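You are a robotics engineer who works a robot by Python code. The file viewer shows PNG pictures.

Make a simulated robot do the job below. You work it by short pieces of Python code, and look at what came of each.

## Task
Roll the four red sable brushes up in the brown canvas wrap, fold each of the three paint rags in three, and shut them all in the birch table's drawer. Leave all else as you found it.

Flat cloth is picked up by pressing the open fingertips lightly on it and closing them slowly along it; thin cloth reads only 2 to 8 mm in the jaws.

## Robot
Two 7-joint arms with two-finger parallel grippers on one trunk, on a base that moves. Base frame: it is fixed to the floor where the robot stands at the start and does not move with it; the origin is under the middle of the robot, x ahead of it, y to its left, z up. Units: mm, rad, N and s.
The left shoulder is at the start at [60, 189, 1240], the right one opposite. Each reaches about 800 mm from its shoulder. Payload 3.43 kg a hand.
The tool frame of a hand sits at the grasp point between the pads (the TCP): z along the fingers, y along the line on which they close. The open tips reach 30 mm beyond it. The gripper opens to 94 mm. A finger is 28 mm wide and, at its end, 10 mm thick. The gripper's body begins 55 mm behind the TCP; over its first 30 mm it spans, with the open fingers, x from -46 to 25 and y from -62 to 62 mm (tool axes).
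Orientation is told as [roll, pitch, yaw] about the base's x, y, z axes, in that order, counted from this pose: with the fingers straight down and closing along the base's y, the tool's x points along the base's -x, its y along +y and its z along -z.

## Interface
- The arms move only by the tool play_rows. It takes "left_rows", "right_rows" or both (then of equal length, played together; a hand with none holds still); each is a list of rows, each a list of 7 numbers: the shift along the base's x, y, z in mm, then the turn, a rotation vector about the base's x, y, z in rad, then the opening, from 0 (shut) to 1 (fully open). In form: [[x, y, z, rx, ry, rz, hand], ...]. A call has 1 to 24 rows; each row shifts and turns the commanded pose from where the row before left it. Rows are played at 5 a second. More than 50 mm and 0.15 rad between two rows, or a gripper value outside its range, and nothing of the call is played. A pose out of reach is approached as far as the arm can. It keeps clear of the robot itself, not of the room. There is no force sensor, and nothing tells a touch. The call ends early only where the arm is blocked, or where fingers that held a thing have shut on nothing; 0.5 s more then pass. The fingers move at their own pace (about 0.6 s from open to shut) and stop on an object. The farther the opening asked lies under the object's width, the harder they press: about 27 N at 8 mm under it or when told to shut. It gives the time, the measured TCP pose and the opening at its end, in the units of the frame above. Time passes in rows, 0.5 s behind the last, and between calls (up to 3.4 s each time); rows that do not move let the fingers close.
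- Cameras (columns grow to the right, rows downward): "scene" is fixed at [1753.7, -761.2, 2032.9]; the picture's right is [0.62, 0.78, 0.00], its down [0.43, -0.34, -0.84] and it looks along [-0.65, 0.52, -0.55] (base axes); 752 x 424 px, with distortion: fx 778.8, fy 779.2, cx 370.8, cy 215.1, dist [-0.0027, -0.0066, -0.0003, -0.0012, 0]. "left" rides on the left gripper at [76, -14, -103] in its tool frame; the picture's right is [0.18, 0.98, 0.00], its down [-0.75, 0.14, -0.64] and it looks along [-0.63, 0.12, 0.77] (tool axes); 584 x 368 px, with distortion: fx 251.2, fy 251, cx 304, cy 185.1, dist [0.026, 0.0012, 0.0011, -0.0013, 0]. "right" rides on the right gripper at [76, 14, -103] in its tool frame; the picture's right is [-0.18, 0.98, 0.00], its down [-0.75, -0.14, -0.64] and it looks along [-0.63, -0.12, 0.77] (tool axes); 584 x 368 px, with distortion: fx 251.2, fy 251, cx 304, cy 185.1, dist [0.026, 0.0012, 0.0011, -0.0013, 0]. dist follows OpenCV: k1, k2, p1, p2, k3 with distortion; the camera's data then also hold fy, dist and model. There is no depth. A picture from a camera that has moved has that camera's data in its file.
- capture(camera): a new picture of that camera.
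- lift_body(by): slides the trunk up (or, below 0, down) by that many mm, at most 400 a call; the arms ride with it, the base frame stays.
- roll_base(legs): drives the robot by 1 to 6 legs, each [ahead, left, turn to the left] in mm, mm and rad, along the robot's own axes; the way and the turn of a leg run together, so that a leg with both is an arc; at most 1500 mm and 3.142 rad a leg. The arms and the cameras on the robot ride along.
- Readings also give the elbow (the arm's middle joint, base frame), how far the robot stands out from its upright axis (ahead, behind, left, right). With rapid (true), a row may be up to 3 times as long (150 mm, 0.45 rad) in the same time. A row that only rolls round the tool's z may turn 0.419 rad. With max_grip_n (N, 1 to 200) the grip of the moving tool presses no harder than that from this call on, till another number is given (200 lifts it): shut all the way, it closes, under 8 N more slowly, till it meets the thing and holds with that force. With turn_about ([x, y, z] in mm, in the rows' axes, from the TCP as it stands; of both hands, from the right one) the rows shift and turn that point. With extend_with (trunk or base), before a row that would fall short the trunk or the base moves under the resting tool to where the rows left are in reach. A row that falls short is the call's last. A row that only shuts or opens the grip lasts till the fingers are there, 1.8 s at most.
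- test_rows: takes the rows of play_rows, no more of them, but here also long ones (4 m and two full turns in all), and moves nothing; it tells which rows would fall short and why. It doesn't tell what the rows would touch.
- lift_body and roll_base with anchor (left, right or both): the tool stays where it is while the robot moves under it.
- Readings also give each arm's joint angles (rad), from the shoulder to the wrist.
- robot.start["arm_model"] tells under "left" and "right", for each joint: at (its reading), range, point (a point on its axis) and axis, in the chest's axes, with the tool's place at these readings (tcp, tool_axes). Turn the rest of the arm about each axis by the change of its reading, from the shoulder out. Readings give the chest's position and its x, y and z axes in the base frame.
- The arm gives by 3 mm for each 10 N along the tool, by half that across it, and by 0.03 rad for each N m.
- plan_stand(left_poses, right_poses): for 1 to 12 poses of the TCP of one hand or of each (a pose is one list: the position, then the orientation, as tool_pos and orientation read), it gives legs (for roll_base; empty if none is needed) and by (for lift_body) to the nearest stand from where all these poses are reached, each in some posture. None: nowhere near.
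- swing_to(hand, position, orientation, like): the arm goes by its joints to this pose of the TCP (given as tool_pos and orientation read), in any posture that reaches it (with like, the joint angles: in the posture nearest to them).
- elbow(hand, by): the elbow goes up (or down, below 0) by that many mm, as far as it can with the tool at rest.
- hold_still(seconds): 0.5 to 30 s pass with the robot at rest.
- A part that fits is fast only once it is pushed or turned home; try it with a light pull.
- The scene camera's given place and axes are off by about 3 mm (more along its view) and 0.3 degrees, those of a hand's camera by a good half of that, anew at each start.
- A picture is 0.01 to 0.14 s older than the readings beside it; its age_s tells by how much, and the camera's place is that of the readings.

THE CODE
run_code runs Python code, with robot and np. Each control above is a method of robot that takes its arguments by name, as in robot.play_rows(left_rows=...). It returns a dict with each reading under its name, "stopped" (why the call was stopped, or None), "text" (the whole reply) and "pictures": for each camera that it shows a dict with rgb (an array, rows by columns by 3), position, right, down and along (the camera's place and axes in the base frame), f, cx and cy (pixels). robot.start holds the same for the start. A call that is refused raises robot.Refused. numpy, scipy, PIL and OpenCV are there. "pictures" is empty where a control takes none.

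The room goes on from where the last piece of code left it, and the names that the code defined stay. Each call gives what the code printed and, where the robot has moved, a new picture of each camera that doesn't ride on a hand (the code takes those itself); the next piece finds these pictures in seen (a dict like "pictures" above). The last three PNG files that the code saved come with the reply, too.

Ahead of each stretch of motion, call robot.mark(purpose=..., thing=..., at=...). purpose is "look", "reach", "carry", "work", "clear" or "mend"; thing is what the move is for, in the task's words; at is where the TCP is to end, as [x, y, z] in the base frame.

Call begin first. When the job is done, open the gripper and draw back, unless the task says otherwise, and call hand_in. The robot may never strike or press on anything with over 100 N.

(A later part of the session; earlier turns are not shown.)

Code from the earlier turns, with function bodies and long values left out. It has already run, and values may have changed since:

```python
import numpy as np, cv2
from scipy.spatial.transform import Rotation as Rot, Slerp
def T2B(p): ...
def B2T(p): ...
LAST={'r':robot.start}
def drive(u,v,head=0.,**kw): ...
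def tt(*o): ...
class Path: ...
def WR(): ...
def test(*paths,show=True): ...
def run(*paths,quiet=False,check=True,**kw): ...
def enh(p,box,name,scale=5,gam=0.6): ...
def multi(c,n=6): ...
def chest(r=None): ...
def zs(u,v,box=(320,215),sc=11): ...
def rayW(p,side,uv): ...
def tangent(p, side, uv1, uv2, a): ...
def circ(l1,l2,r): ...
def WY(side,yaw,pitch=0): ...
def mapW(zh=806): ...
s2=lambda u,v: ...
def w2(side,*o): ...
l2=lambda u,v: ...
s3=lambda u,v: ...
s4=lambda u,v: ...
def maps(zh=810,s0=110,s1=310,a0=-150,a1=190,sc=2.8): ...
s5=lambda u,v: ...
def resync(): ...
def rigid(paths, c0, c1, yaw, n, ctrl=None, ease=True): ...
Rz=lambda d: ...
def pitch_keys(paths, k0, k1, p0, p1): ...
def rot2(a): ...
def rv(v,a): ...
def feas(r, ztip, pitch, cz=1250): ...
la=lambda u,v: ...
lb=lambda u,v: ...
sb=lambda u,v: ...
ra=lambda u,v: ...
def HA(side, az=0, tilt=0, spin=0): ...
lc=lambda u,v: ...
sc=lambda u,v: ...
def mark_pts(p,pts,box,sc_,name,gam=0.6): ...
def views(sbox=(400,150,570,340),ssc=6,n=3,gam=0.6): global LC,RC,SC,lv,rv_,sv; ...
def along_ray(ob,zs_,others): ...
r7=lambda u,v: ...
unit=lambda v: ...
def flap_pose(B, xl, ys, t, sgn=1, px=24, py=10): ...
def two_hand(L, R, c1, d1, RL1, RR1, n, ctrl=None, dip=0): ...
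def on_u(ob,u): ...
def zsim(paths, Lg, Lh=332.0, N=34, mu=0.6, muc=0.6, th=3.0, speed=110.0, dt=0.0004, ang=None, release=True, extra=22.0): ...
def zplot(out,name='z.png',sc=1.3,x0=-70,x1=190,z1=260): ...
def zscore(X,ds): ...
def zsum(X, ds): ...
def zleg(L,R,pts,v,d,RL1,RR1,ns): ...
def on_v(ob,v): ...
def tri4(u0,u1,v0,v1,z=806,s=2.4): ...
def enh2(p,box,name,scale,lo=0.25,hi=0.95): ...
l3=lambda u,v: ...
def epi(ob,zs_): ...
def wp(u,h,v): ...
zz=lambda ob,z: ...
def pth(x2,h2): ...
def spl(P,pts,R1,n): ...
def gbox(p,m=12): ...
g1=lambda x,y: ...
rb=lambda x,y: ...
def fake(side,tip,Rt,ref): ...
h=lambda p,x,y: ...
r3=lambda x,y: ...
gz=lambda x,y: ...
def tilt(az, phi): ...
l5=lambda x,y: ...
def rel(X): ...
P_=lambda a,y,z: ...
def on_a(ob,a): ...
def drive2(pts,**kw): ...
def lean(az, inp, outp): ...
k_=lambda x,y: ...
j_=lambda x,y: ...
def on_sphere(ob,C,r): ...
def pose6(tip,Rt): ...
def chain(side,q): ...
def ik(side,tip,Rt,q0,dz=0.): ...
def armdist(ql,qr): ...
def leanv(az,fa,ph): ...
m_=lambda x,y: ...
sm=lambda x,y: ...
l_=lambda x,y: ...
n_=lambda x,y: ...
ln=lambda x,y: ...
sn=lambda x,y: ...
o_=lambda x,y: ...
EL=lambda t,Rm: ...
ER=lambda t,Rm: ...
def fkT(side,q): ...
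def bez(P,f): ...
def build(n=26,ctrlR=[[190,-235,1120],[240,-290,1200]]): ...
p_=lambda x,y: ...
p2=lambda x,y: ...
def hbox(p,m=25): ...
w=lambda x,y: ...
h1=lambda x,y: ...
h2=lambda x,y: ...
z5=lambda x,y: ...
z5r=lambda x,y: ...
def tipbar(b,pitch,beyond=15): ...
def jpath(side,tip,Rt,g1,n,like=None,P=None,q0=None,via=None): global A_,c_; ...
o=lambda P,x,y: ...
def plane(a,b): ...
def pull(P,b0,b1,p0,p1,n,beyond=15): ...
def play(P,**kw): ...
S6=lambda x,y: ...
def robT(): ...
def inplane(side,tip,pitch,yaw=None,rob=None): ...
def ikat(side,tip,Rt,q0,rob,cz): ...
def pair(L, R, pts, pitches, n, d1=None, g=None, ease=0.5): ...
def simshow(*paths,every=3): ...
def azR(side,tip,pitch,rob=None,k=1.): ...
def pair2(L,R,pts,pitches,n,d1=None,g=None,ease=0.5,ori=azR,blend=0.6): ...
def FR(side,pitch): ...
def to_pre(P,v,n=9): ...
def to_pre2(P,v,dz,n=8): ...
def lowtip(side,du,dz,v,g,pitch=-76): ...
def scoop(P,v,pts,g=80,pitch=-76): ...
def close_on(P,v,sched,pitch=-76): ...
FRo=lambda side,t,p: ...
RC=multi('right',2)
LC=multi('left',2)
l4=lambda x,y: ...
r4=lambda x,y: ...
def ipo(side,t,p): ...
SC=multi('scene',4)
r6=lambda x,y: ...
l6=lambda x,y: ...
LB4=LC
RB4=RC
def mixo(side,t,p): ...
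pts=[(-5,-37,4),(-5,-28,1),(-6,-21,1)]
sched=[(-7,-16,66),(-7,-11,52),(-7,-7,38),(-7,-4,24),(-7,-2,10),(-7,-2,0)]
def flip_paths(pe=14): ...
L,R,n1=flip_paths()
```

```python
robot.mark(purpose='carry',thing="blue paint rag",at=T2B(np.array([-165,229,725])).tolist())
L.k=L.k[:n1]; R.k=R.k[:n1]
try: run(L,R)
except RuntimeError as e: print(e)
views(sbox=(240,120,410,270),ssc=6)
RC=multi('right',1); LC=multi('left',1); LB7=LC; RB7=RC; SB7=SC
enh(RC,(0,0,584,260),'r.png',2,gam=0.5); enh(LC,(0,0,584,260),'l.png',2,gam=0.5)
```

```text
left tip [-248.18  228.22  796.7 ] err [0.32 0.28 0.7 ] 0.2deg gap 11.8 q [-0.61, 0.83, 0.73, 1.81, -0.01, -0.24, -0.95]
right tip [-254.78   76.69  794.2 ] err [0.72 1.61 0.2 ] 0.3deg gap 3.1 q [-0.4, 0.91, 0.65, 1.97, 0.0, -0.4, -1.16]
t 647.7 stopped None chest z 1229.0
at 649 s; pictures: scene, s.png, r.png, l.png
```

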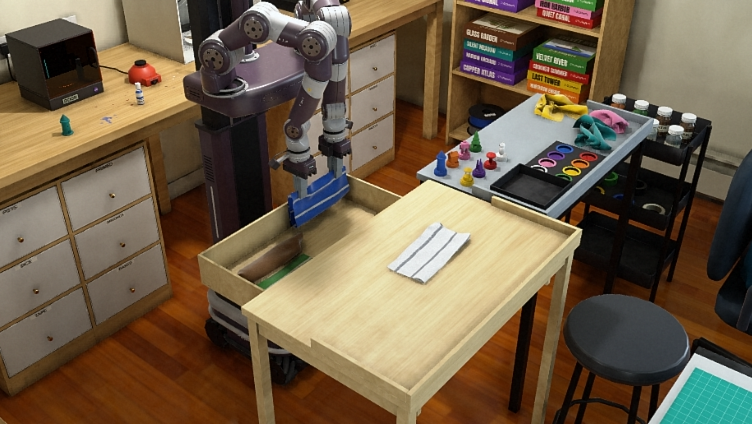

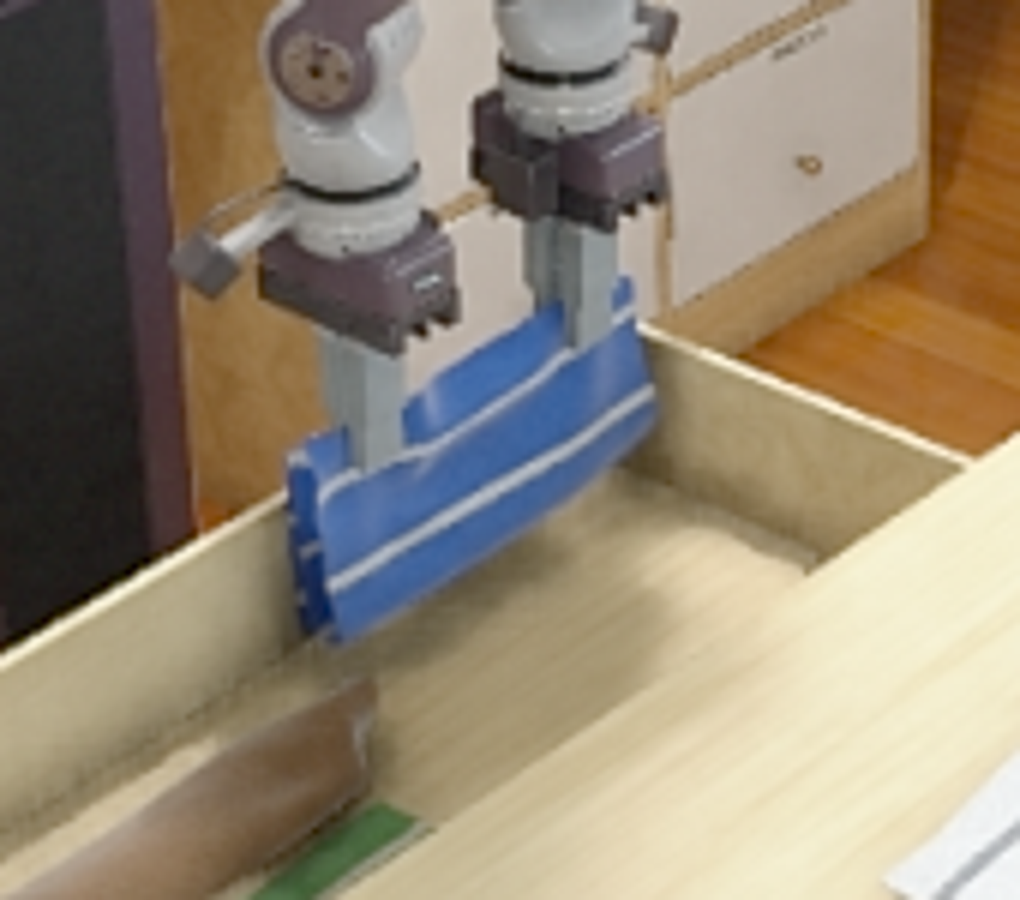

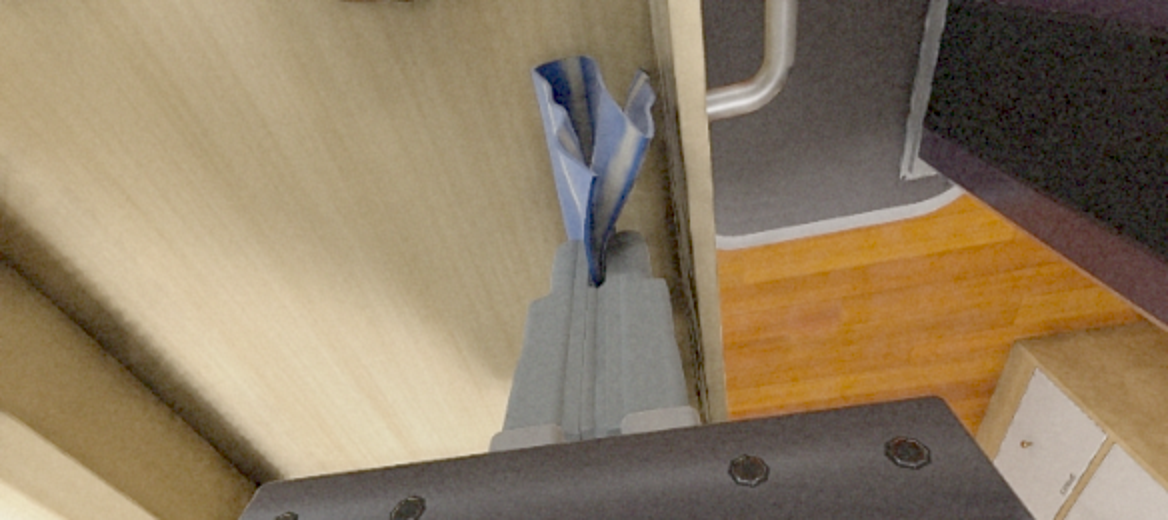

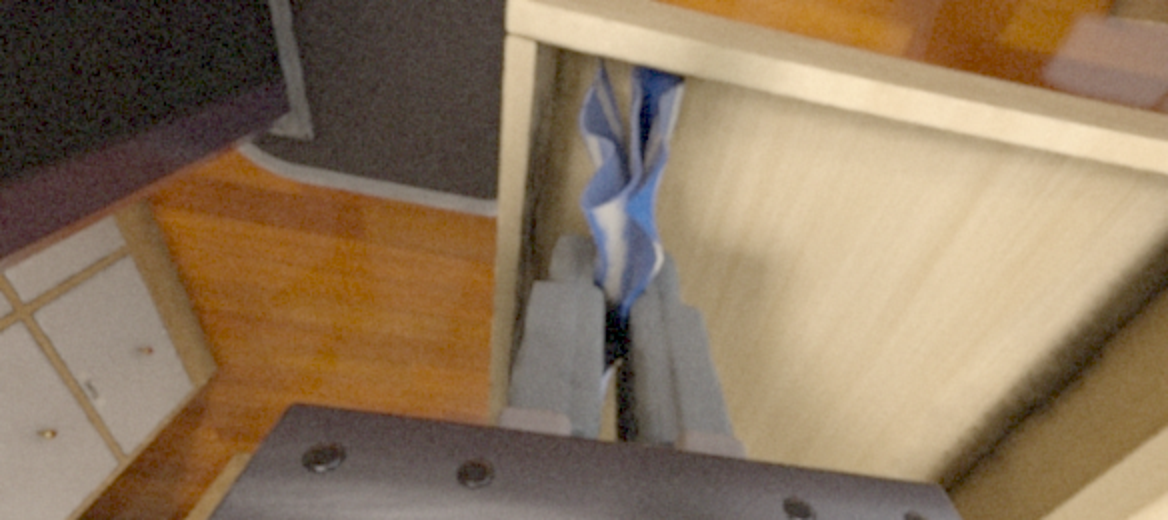

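```python
for v in (28,32,36): print(v,[on_v(rv_(*p),v).round(0)[[0,2]] for p in [(533,72),(590,57),(645,72)]])
print('tri',tt(rv_(533,72),sv(337,645)),tt(rv_(645,72),sv(303,630)))
print('rim R',zz(rv_(668,5),773),zz(rv_(706,400),773),'L',zz(lv(537,42),775),zz(lv(510,380),775),'side',zz(lv(700,77),775))
print('roll end',zz(rv_(375,2),705))
```

```text
28 [array([-241.,  746.]), array([-259.,  741.]), array([-274.,  783.])]
32 [array([-236.,  717.]), array([-257.,  712.]), array([-275.,  760.])]
36 [array([-232.,  688.]), array([-256.,  682.]), array([-276.,  737.])]
tri (array([-235.95,   32.09,  712.36]), [0.7, 0.7]) (array([-275.8 ,   44.15,  698.  ]), [1.7, 1.7])
rim R [-282.   17.  773.] [-283.  154.  773.] L [-277.  282.  775.] [-276.  165.  775.] side [-233.  283.  775.]
roll end [-186.    3.  705.]
at 649 s; pictures: none, as the robot has not moved
```

```python
L=Path('left'); R=Path('right'); c=(L.cur[0]+R.cur[0])/2; print(c)
pair2(L,R,[[-258,c[1],770]],[0,0],4,ori=mixo,ease=0.6)
pair2(L,R,[[-254,c[1],763],[-240,c[1],756],[-214,c[1],733],[-192,c[1],710],[-179,c[1],695]],[0,0,2,7,11,14],12,ori=mixo,ease=0.4)
if test(L,R):
    try: run(L,R)
    except RuntimeError as e: print(e)
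    views(sbox=(260,140,430,280),ssc=6); LB8=LC; RB8=RC; SB8=SC
    enh(RC,(0,0,584,260),'r.png',2,gam=0.5); enh(LC,(0,0,584,260),'l.png',2,gam=0.5)
```

```text
[-252.    151.51  795.  ]
every row is in reach
left tip [-175.59  228.48  696.38] err [-0.09  0.54  0.38] 0.1deg gap 10.6 q [-0.48, 1.37, 0.43, 1.23, 0.0, 0.35, -1.09]
right tip [-182.07   77.17  695.32] err [0.43 2.09 1.32] 0.3deg gap 3.4 q [-0.29, 1.41, 0.31, 1.44, 0.01, 0.23, -1.28]
t 652.3 stopped None chest z 1227.4
at 652 s; pictures: scene, s.png, r.png, l.png
```

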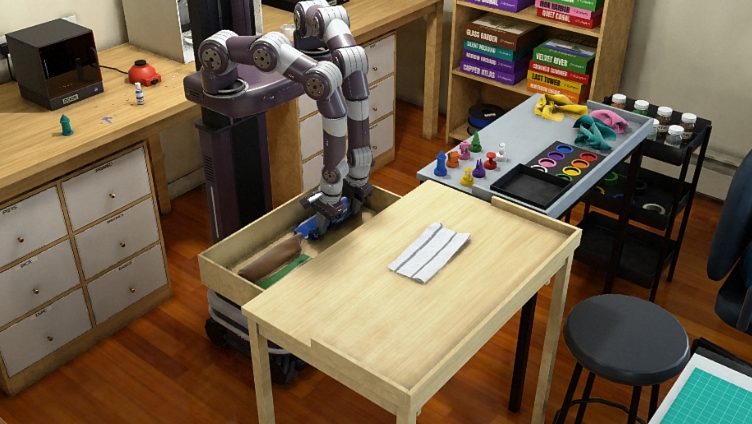

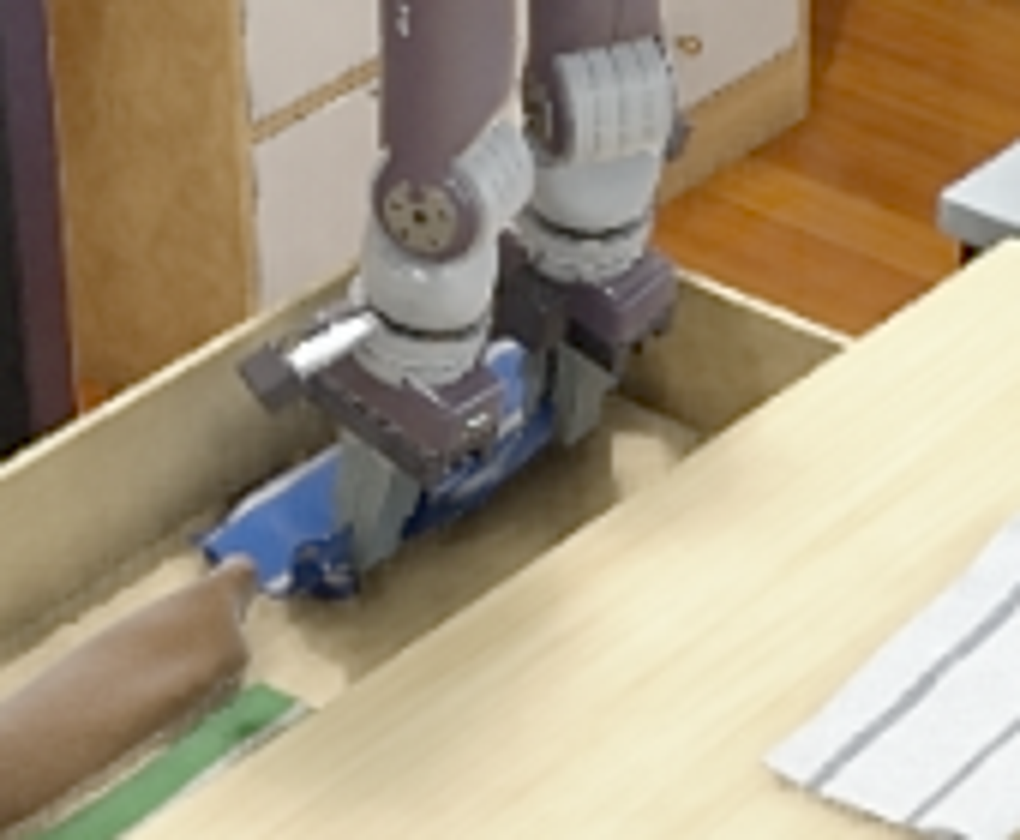

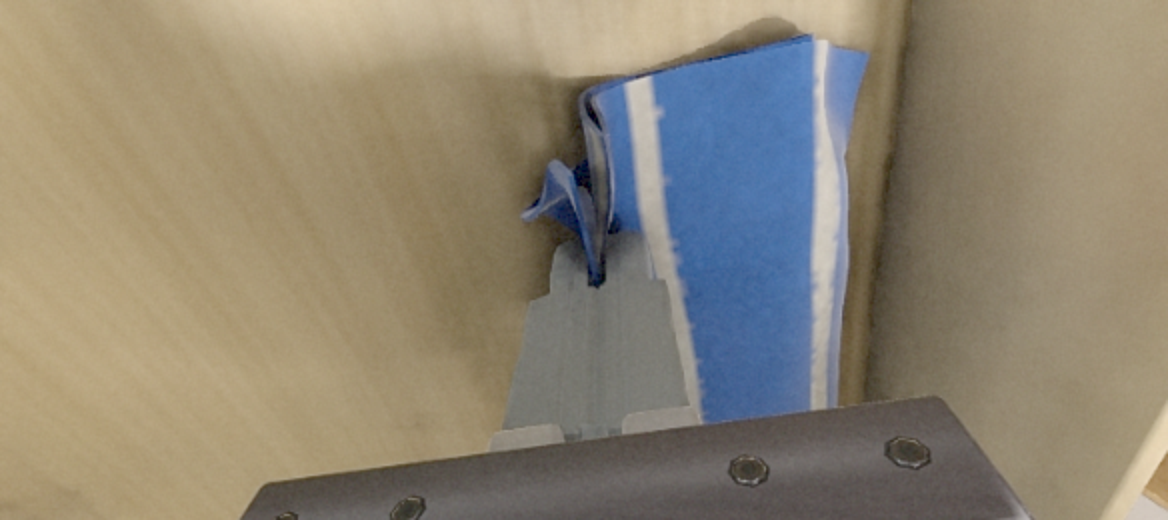

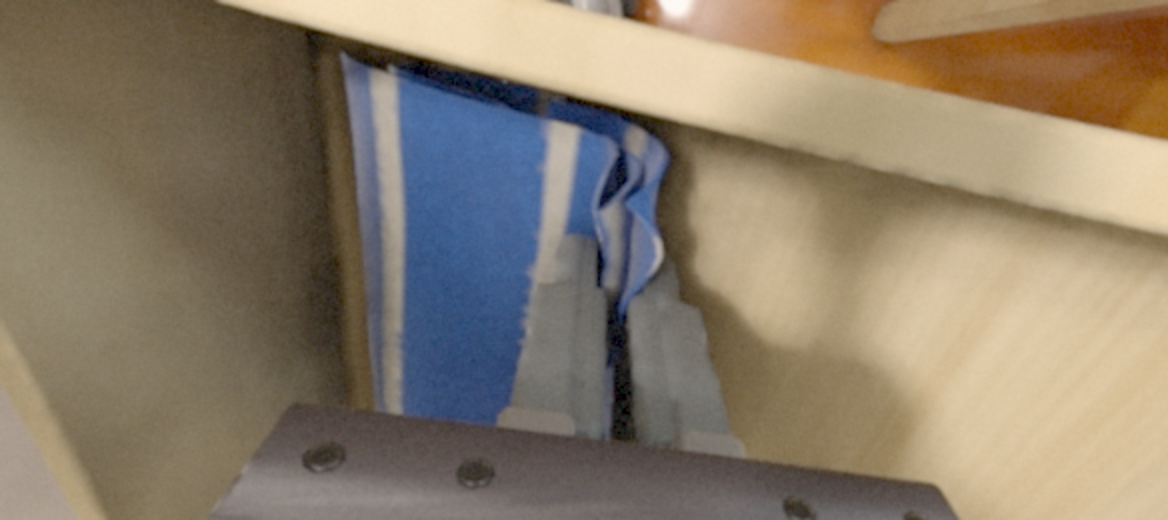

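```python
print('hem',zz(rv_(868,52),685),zz(rv_(838,400),688),'stripe',zz(rv_(822,45),695),zz(rv_(640,90),688),'L',zz(lv(342,55),688),zz(lv(385,75),695),zz(lv(562,125),690))
robot.mark(purpose='clear',thing="blue paint rag",at=T2B(np.array([-115,229,850])).tolist())
L=Path('left'); R=Path('right')
for P,g in ((L,26),(R,20)):
    P.by([5,0,0],n=1).by([3,0,0],g=g,n=1).wait(1).by([26,0,2],n=3,ease=False).by([10,0,10],n=1,ease=False).by([6,0,18],n=1,ease=False)
c=(L.cur[0]+R.cur[0])/2
pair2(L,R,[c+[4,-2,40],c+[10,-14,100]],[14,10,0],5,ori=mixo,ease=0.3,blend=0.3)
if test(L,R):
    try: run(L,R,max_grip_n=200)
    except RuntimeError as e: print(e)
    views(sbox=(260,140,430,280),ssc=6); LB9=LC; RB9=RC; SB9=SC
    enh(RC,(0,0,584,260),'r.png',2,gam=0.5); enh(LC,(0,0,584,260),'l.png',2,gam=0.5)
```

```text
hem [-269.   38.  685.] [-268.  163.  688.] stripe [-249.   32.  695.] [-202.   32.  688.] L [-262.  270.  688.] [-245.  269.  695.] [-198.  267.  690.]
every row is in reach
left tip [-114.96  214.63  826.7 ] err [0.54 0.69 0.7 ] 0.3deg gap 25.7 q [-0.44, 0.89, 0.5, 1.56, -0.01, 0.19, -1.12]
right tip [-121.45   62.66  824.4 ] err [1.05 1.58 0.4 ] 0.2deg gap 20.4 q [-0.2, 0.94, 0.37, 1.79, 0.03, 0.03, -1.39]
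t 656.2 stopped None chest z 1227.3
at 656 s; pictures: scene, s.png, r.png, l.png
```

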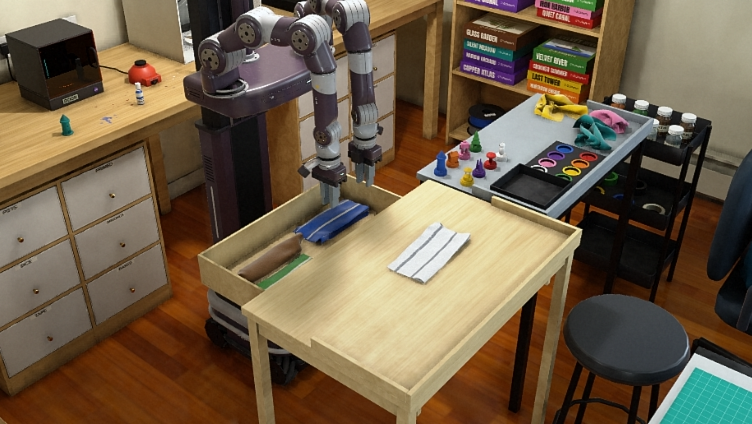

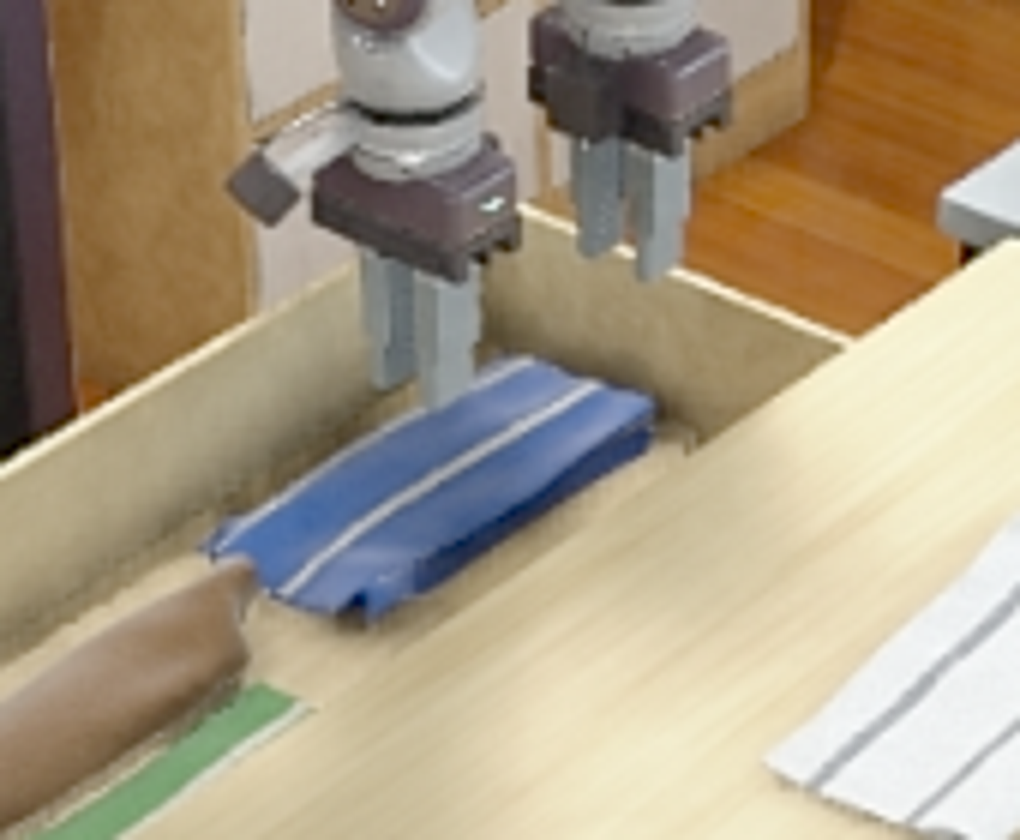

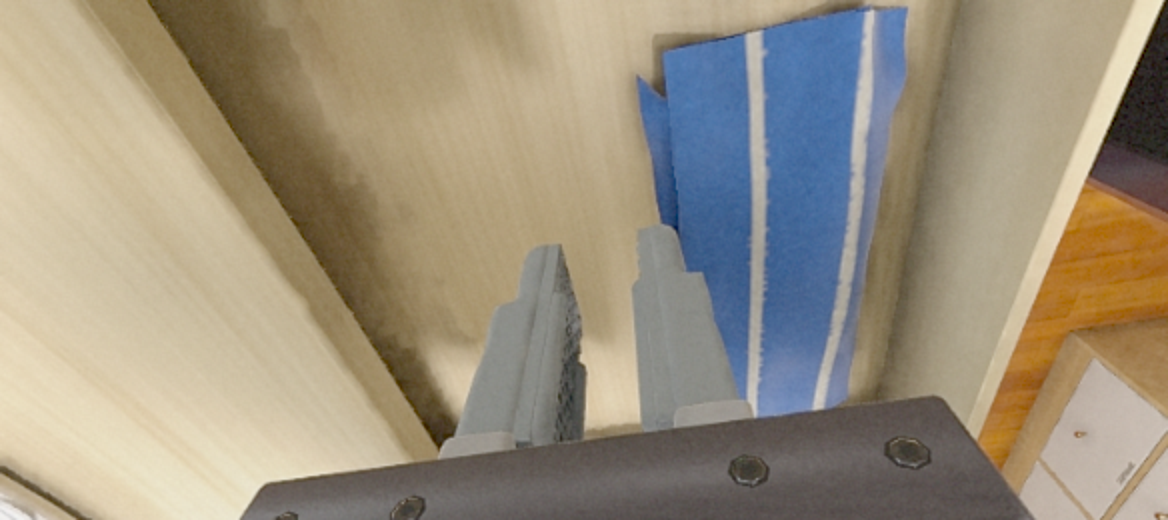

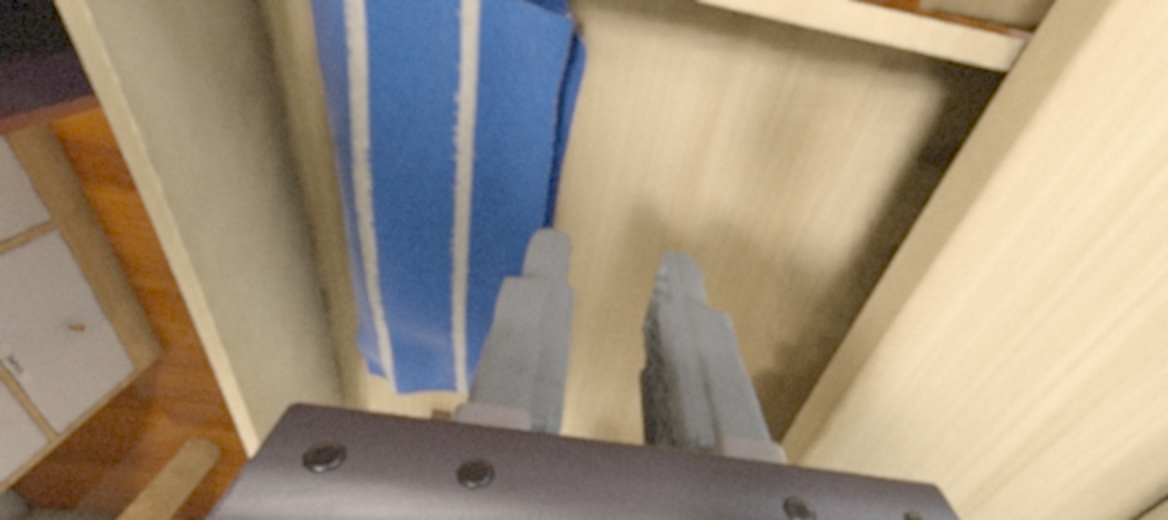

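```python
SC=multi('scene',4); enh(SC,(288,190,378,250),'s.png',12,gam=0.55); SB9=SC
s12=lambda x,y:(SB9,*zs(x,y,(288,190),12))
print('fold1 R corner',tt(rv_(663,50),sv(362,597)))
print('under edge R corner',tt(rv_(638,76),sv(368,622)))
print('stripe a R',tt(rv_(754,32),sv(280,596)))
print('stripe b R',tt(rv_(870,9),sv(220,545)))
print('hem R',tt(rv_(907,7),sv(203,548)))
print('fold1 L',tt(lv(570,14),sv(653,402)),'under L',tt(lv(585,42),sv(655,438)))
for z in (686,695,705): print(z,'R cam',[zz(rv_(*p),z)[0] for p in [(678,200),(758,200),(857,200),(880,200)]],'L cam',[zz(lv(*p),z)[0] for p in [(556,150),(570,150),(463,150),(360,150),(340,150)]])
enh(RC,(300,0,470,150),'r.png',6,gam=0.5); enh(LC,(140,0,310,210),'l.png',5,gam=0.5)
```

```text
fold1 R corner (array([-147.51,   31.48,  705.06]), [7.4, 7.4])
under edge R corner (array([-140.4 ,   36.81,  690.94]), [1.0, 1.0])
stripe a R (array([-193.83,   30.05,  687.57]), [0.6, 0.6])
stripe b R (array([-236.19,   29.96,  701.31]), [1.9, 1.9])
hem R (array([-255.14,   34.77,  689.37]), [3.0, 3.0])
fold1 L (array([-141.15,  266.75,  707.03]), [0.8, 0.8]) under L (array([-133.27,  257.25,  692.37]), [0.1, 0.1])
686 R cam [np.float64(-154.0), np.float64(-197.0), np.float64(-250.0), np.float64(-262.0)] L cam [np.float64(-141.0), np.float64(-134.0), np.float64(-188.0), np.float64(-240.0), np.float64(-250.0)]
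695 R cam [np.float64(-153.0), np.float64(-195.0), np.float64(-246.0), np.float64(-258.0)] L cam [np.float64(-141.0), np.float64(-134.0), np.float64(-186.0), np.float64(-236.0), np.float64(-246.0)]
705 R cam [np.float64(-153.0), np.float64(-193.0), np.float64(-242.0), np.float64(-253.0)] L cam [np.float64(-140.0), np.float64(-134.0), np.float64(-184.0), np.float64(-232.0), np.float64(-241.0)]
at 656 s; pictures: s.png, r.png, l.png
```

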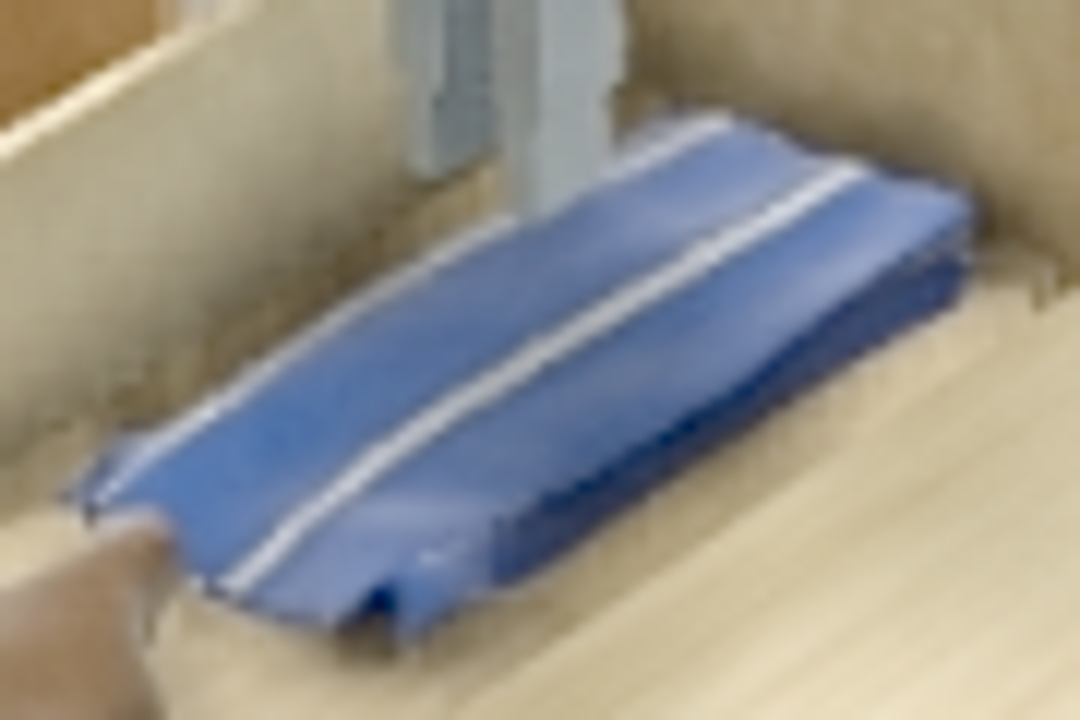

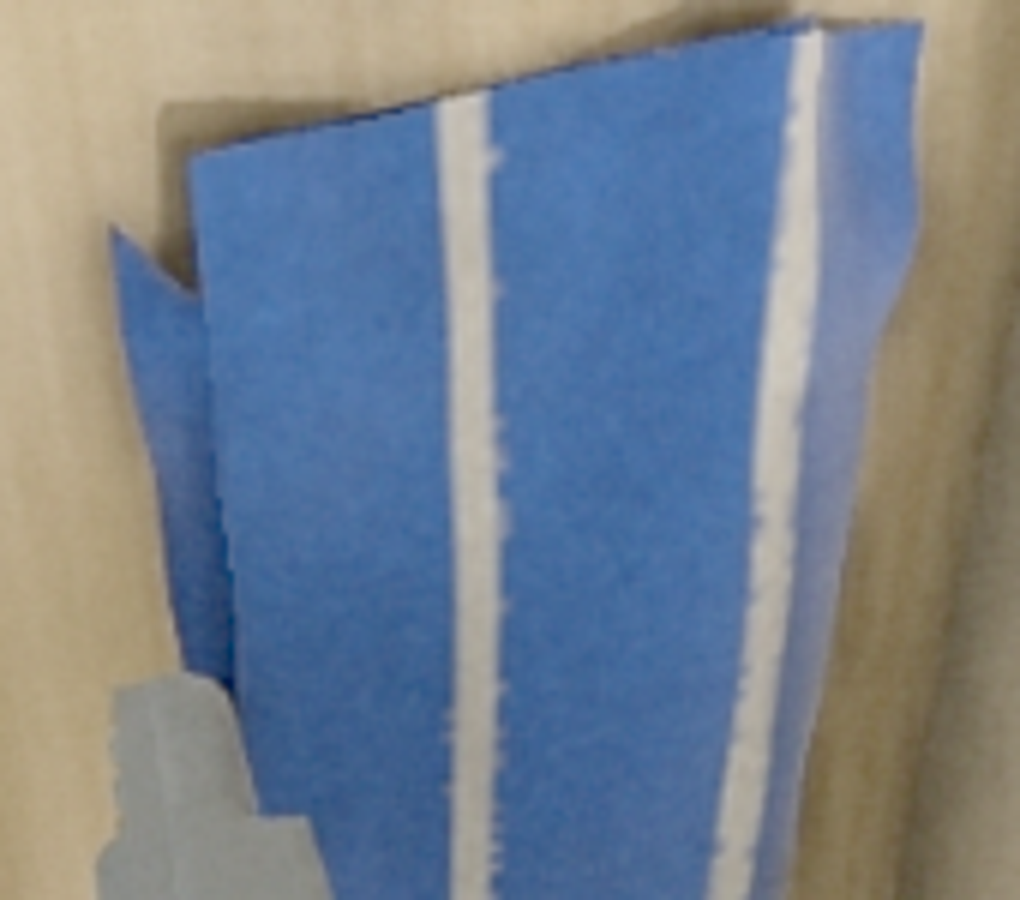

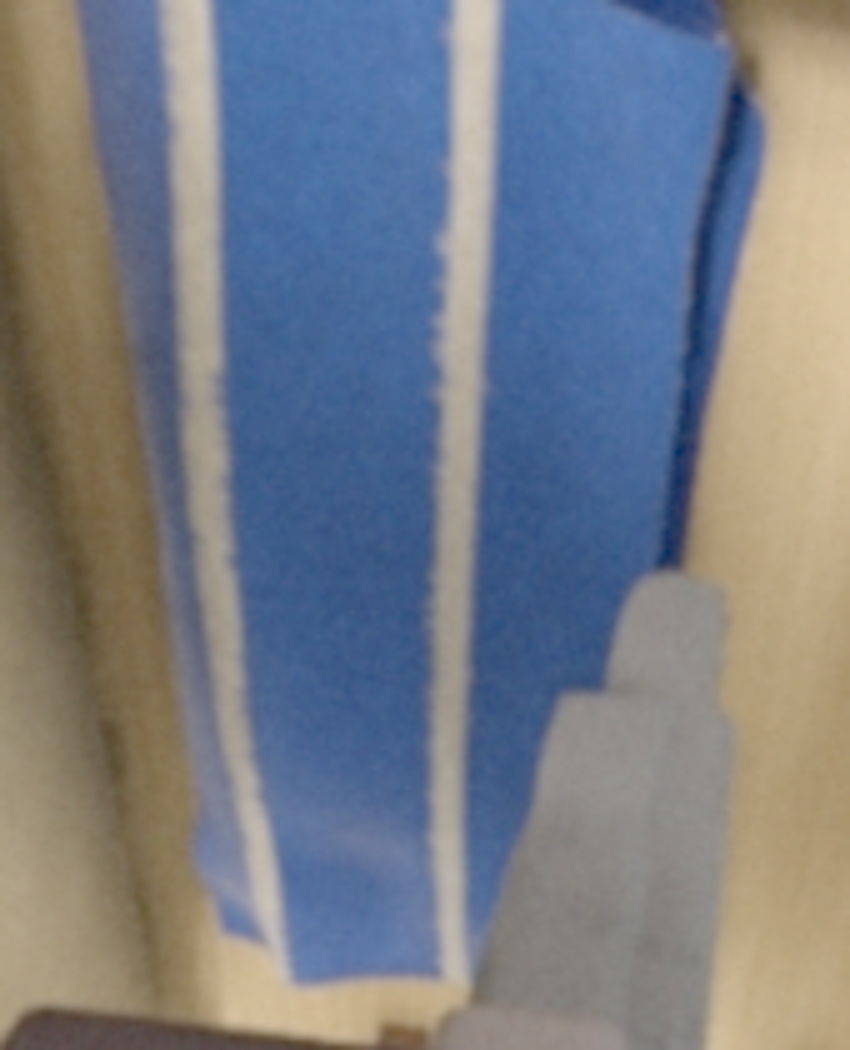

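```python
SW=multi('scene',3); enh(SW,(375,210,485,295),'s.png',9,gam=0.8)
qL=LAST['r']['left_joint angles']; qR=LAST['r']['right_joint angles']
for rob in ((-516,182),(-500,120),(-480,110)):
    pl_=(232,150,812); pr_=(226,0,810)
    a,ea=ikat('left',pl_,azR('left',pl_,-48,rob),[0,1.6,0.1,0.9,0,-0.3,-1.57],rob,1227); b,eb=ikat('right',pr_,azR('right',pr_,-48,rob),[0,1.6,0.1,0.9,0,-0.3,-1.57],rob,1227)
    print(rob,a.round(2),round(ea,1),b.round(2),round(eb,1))
```

```text
(-516, 182) [-0.31  2.01 -0.21  0.34  0.02  0.15 -1.59] 2.8 [-0.01  1.65  0.04  0.81  0.02 -0.19 -1.59] 0.0
(-500, 120) [-0.23  1.7  -0.    0.74 -0.03 -0.13 -1.55] 0.0 [-0.1   1.58  0.08  0.89  0.02 -0.26 -1.59] 0.0
(-480, 110) [-0.23  1.58  0.08  0.9  -0.01 -0.26 -1.56] 0.0 [-0.12  1.51  0.14  1.    0.01 -0.35 -1.58] 0.0
at 656 s; pictures: s.png
```

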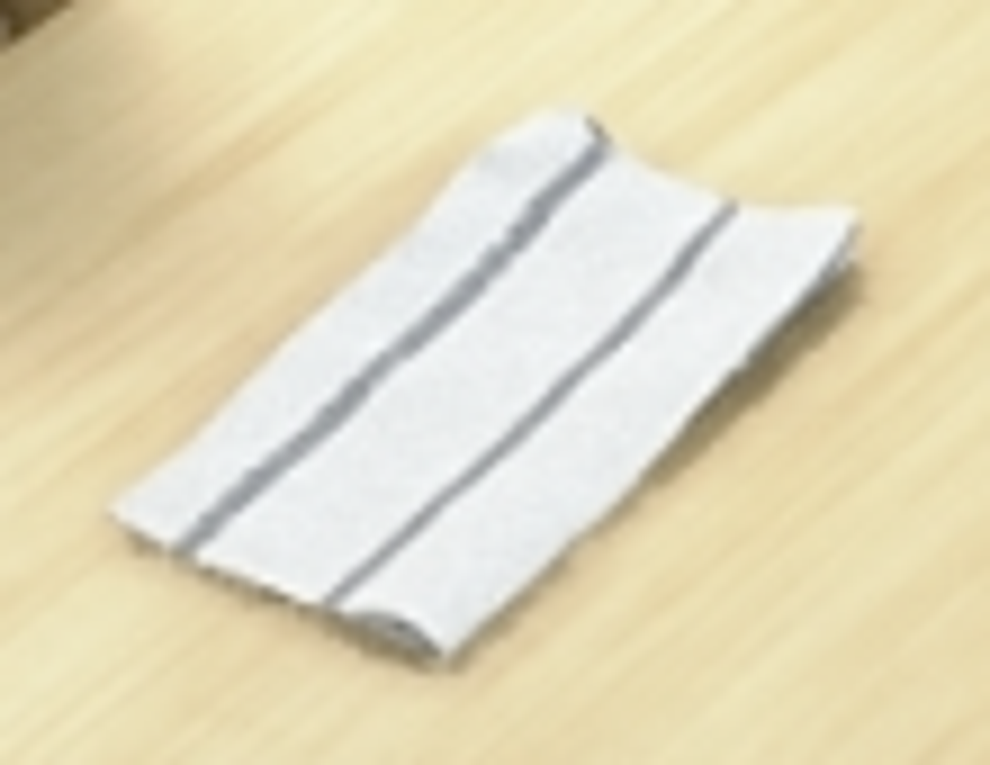

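```python
robot.mark(purpose='reach',thing="white paint rag",at=T2B(np.array([208,150,833])).tolist())
drive(-488,105); resync(); c_,A_=chest()
def azo(side,t,p):
    w=float(np.clip((-p-22)/26,0,1)); A=inplane(side,t,p); B=azR(side,t,p)
    return Rot.from_rotvec(w*Rot.from_matrix(B@A.T).as_rotvec()).as_matrix()@A
L=Path('left'); R=Path('right')
pair2(L,R,[(-20,66,852),(100,72,860),(222,75,838)],[0,-25,-43,-50],13,d1=(6,150,2),g=0,ori=azo,blend=0.1)
simshow(L,R,every=3)
if test(L,R):
    try: run(L,R)
    except RuntimeError as e: print(e)
    views(sbox=(350,180,510,310),ssc=6,gam=0.8); LW1=LC; RW1=RC; SW1=SC
```

```text
left tip [-86.22 135.66 826.5 ] err [0. 0. 0.] 0.0deg gap 25.7 q [-0.44, 0.89, 0.5, 1.56, -0.01, 0.19, -1.12]
right tip [-93.18 -17.21 823.9 ] err [0. 0. 0.] 0.0deg gap 20.4 q [-0.2, 0.94, 0.37, 1.79, 0.03, 0.04, -1.39]
t 657.7 stopped None chest z 1227.3
robot T [-484.13  106.95    0.  ] 0.002
left
[[-0.41  0.86  0.52  1.59  0.02  0.08 -1.18  0.  ]
 [-0.34  0.31  1.6   0.77 -1.01 -0.01 -0.29  0.  ]
 [-0.27  0.54  1.59  0.43 -0.1  -0.12 -1.39  0.  ]
 [-0.23  0.95  1.26  0.22 -0.1  -0.11 -1.46  0.  ]
 [-0.21  1.3   0.88  0.16 -0.17 -0.07 -1.41  0.  ]]
right
[[-0.2   0.89  0.43  1.79  0.07 -0.05 -1.43  0.  ]
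 [-0.19  0.83  0.52  1.8   0.03 -0.47 -1.43  0.  ]
 [-0.17  0.96  0.47  1.6   0.02 -0.59 -1.53  0.  ]
 [-0.15  1.18  0.36  1.31  0.02 -0.51 -1.58  0.  ]
 [-0.14  1.39  0.24  1.04  0.03 -0.4  -1.59  0.  ]]
armdist 157.0
every row is in reach
left tip [224.63 150.46 839.9 ] err [-0.37  0.46  0.9 ] 0.3deg gap 0.0 q [-0.22, 1.37, 0.34, 0.87, -0.03, -0.31, -1.55]
right tip [218.51   1.9  838.22] err [-0.49  1.9   1.22] 0.3deg gap 0.0 q [-0.13, 1.38, 0.23, 1.07, 0.02, -0.41, -1.58]
t 661.4 stopped None chest z 1227.4
at 661 s; pictures: scene, s.png, r.png, l.png
```

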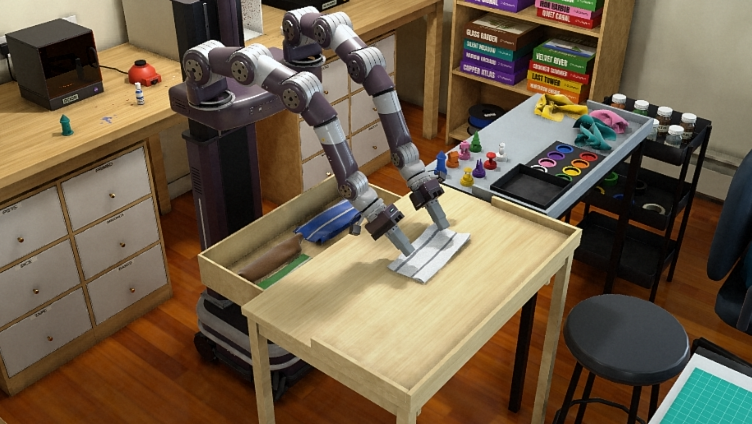

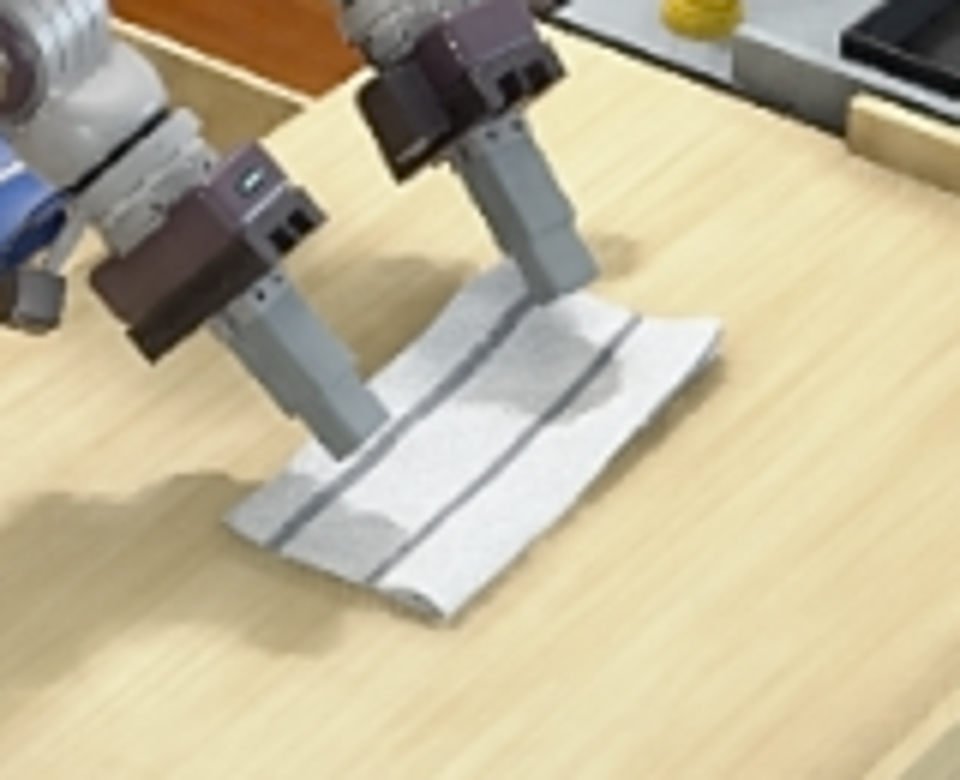

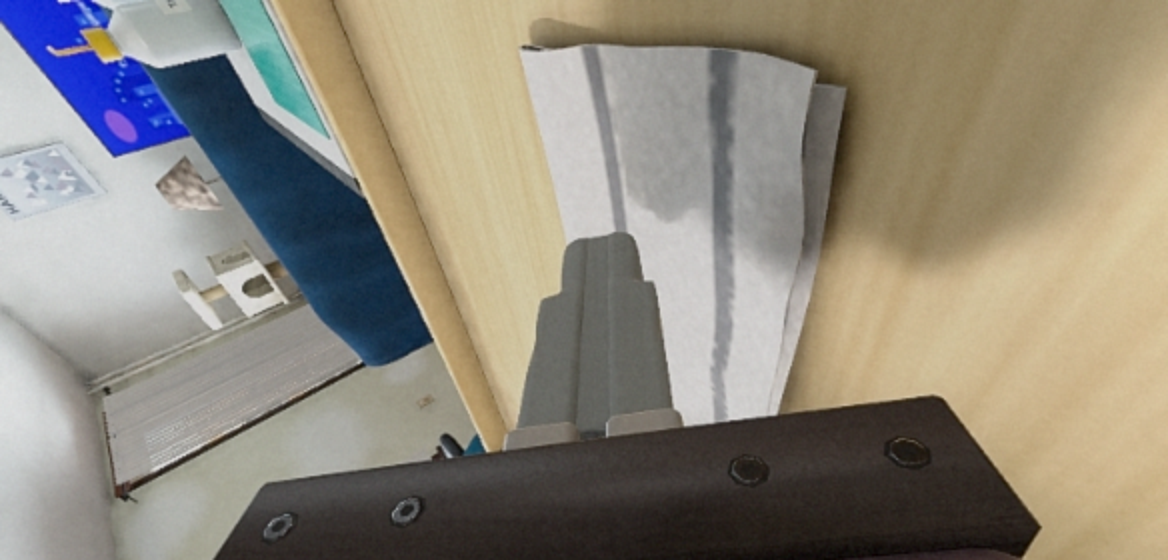

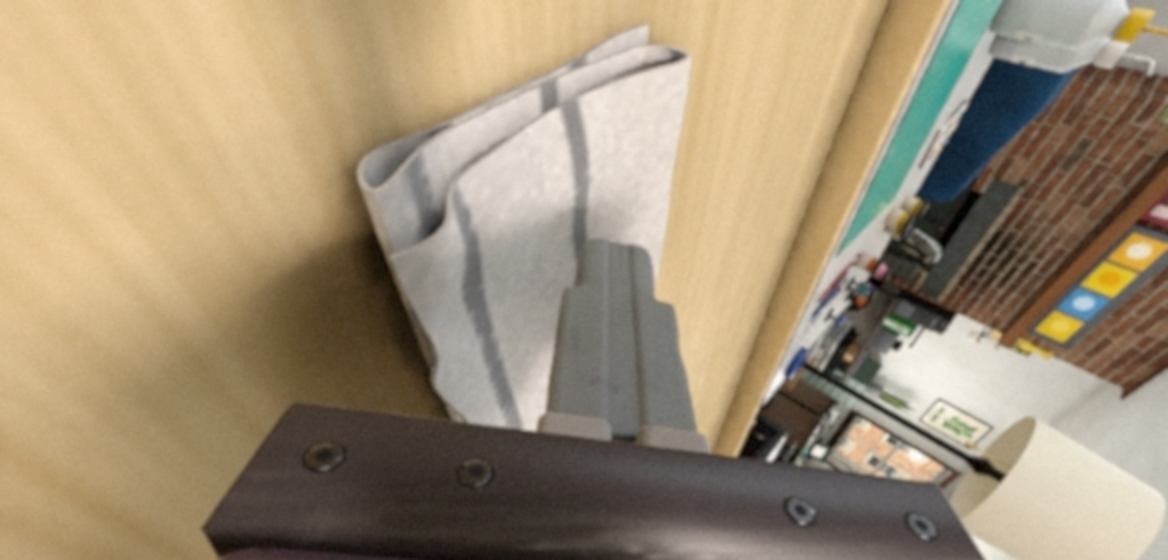

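```python
print('R fold1',[zz(rv_(*p),803) for p in [(847,88),(822,240),(780,410)]],'top',[zz(rv_(*p),808) for p in [(817,70),(803,220),(770,400)]],'far',zz(rv_(521,48),807),zz(rv_(560,240),807))
print('L fold1',[zz(lv(*p),807) for p in [(358,170),(410,320),(447,410)]],'top',[zz(lv(*p),815) for p in [(392,254),(435,360)]],'far',zz(lv(690,57),812),zz(lv(660,280),810),'hem',zz(lv(647,26),806))
print('L corners tri',tt(lv(690,57),sv(722,322)),tt(lv(392,254),sv(508,258)))
```

```text
R fold1 [array([174., -47., 803.]), array([172., -12., 803.]), array([173.,  56., 803.])] top [array([179., -51., 808.]), array([175., -19., 808.]), array([175.,  48., 808.])] far [293. -42. 807.] [291.  33. 807.]
L fold1 [array([178., 192., 807.]), array([178., 147., 807.]), array([179., 102., 807.])] top [array([176., 175., 815.]), array([178., 137., 815.])] far [296. 189. 812.] [302.  90. 810.] hem [279. 200. 806.]
L corners tri (array([279.05, 194.87, 822.06]), [0.8, 0.8]) (array([171.93, 178.68, 820.81]), [1.9, 1.9])
at 661 s; pictures: none, as the robot has not moved
```

```python
L=Path('left'); R=Path('right')
L.to([233,148,810.3],azR('left',[233,148],-49),n=4); R.to([228,-2,807],azR('right',[228,-2],-49),n=4)
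run(L,R)
```

```text
left tip [233.16 148.39 814.53] err [0.16 0.39 4.23] 0.3deg gap 0.0 q [-0.22, 1.53, 0.25, 0.72, -0.03, -0.23, -1.55]
right tip [227.07  -0.19 810.33] err [-0.93  1.81  3.33] 0.3deg gap 0.0 q [-0.13, 1.52, 0.17, 0.93, 0.02, -0.34, -1.58]
t 662.8 stopped None chest z 1227.3
at 663 s; pictures: scene
```

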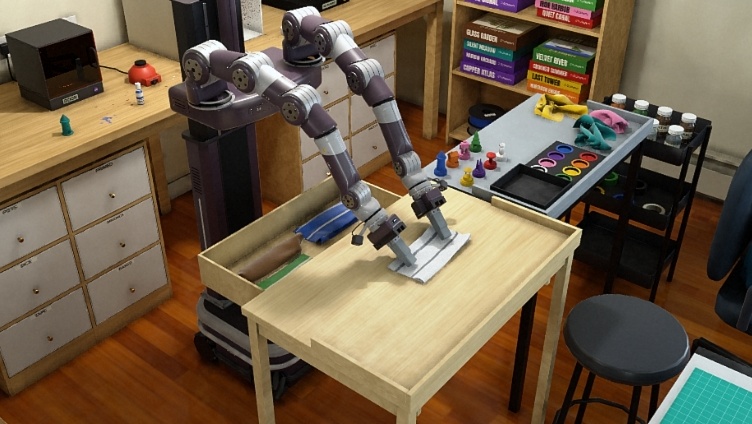

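```python
L=Path('left').to([14,194,809.2],n=12); R=Path('right').to([7.5,44,806.6],n=12)
robot.mark(purpose='carry',thing="white paint rag",at=T2B(L.cur[0]-30*L.cur[1][:,2]).tolist())
try: run(L,R)
except RuntimeError as e: print(e)
views(sbox=(300,150,460,280),ssc=6,gam=0.8); LW2=LC; RW2=RC; SW2=SC
```

```text
left tip [ 14.75 194.24 812.27] err [0.75 0.24 3.07] 0.4deg gap 0.0 q [-0.23, 1.0, 0.85, 1.43, -0.0, -1.01, -1.57]
right tip [  7.86  46.23 810.62] err [0.36 2.23 4.02] 0.6deg gap 0.0 q [-0.41, 1.15, 0.59, 1.6, 0.26, -1.06, -1.51]
t 665.8 stopped None chest z 1231.6
at 666 s; pictures: scene, s.png, r.png, l.png
```

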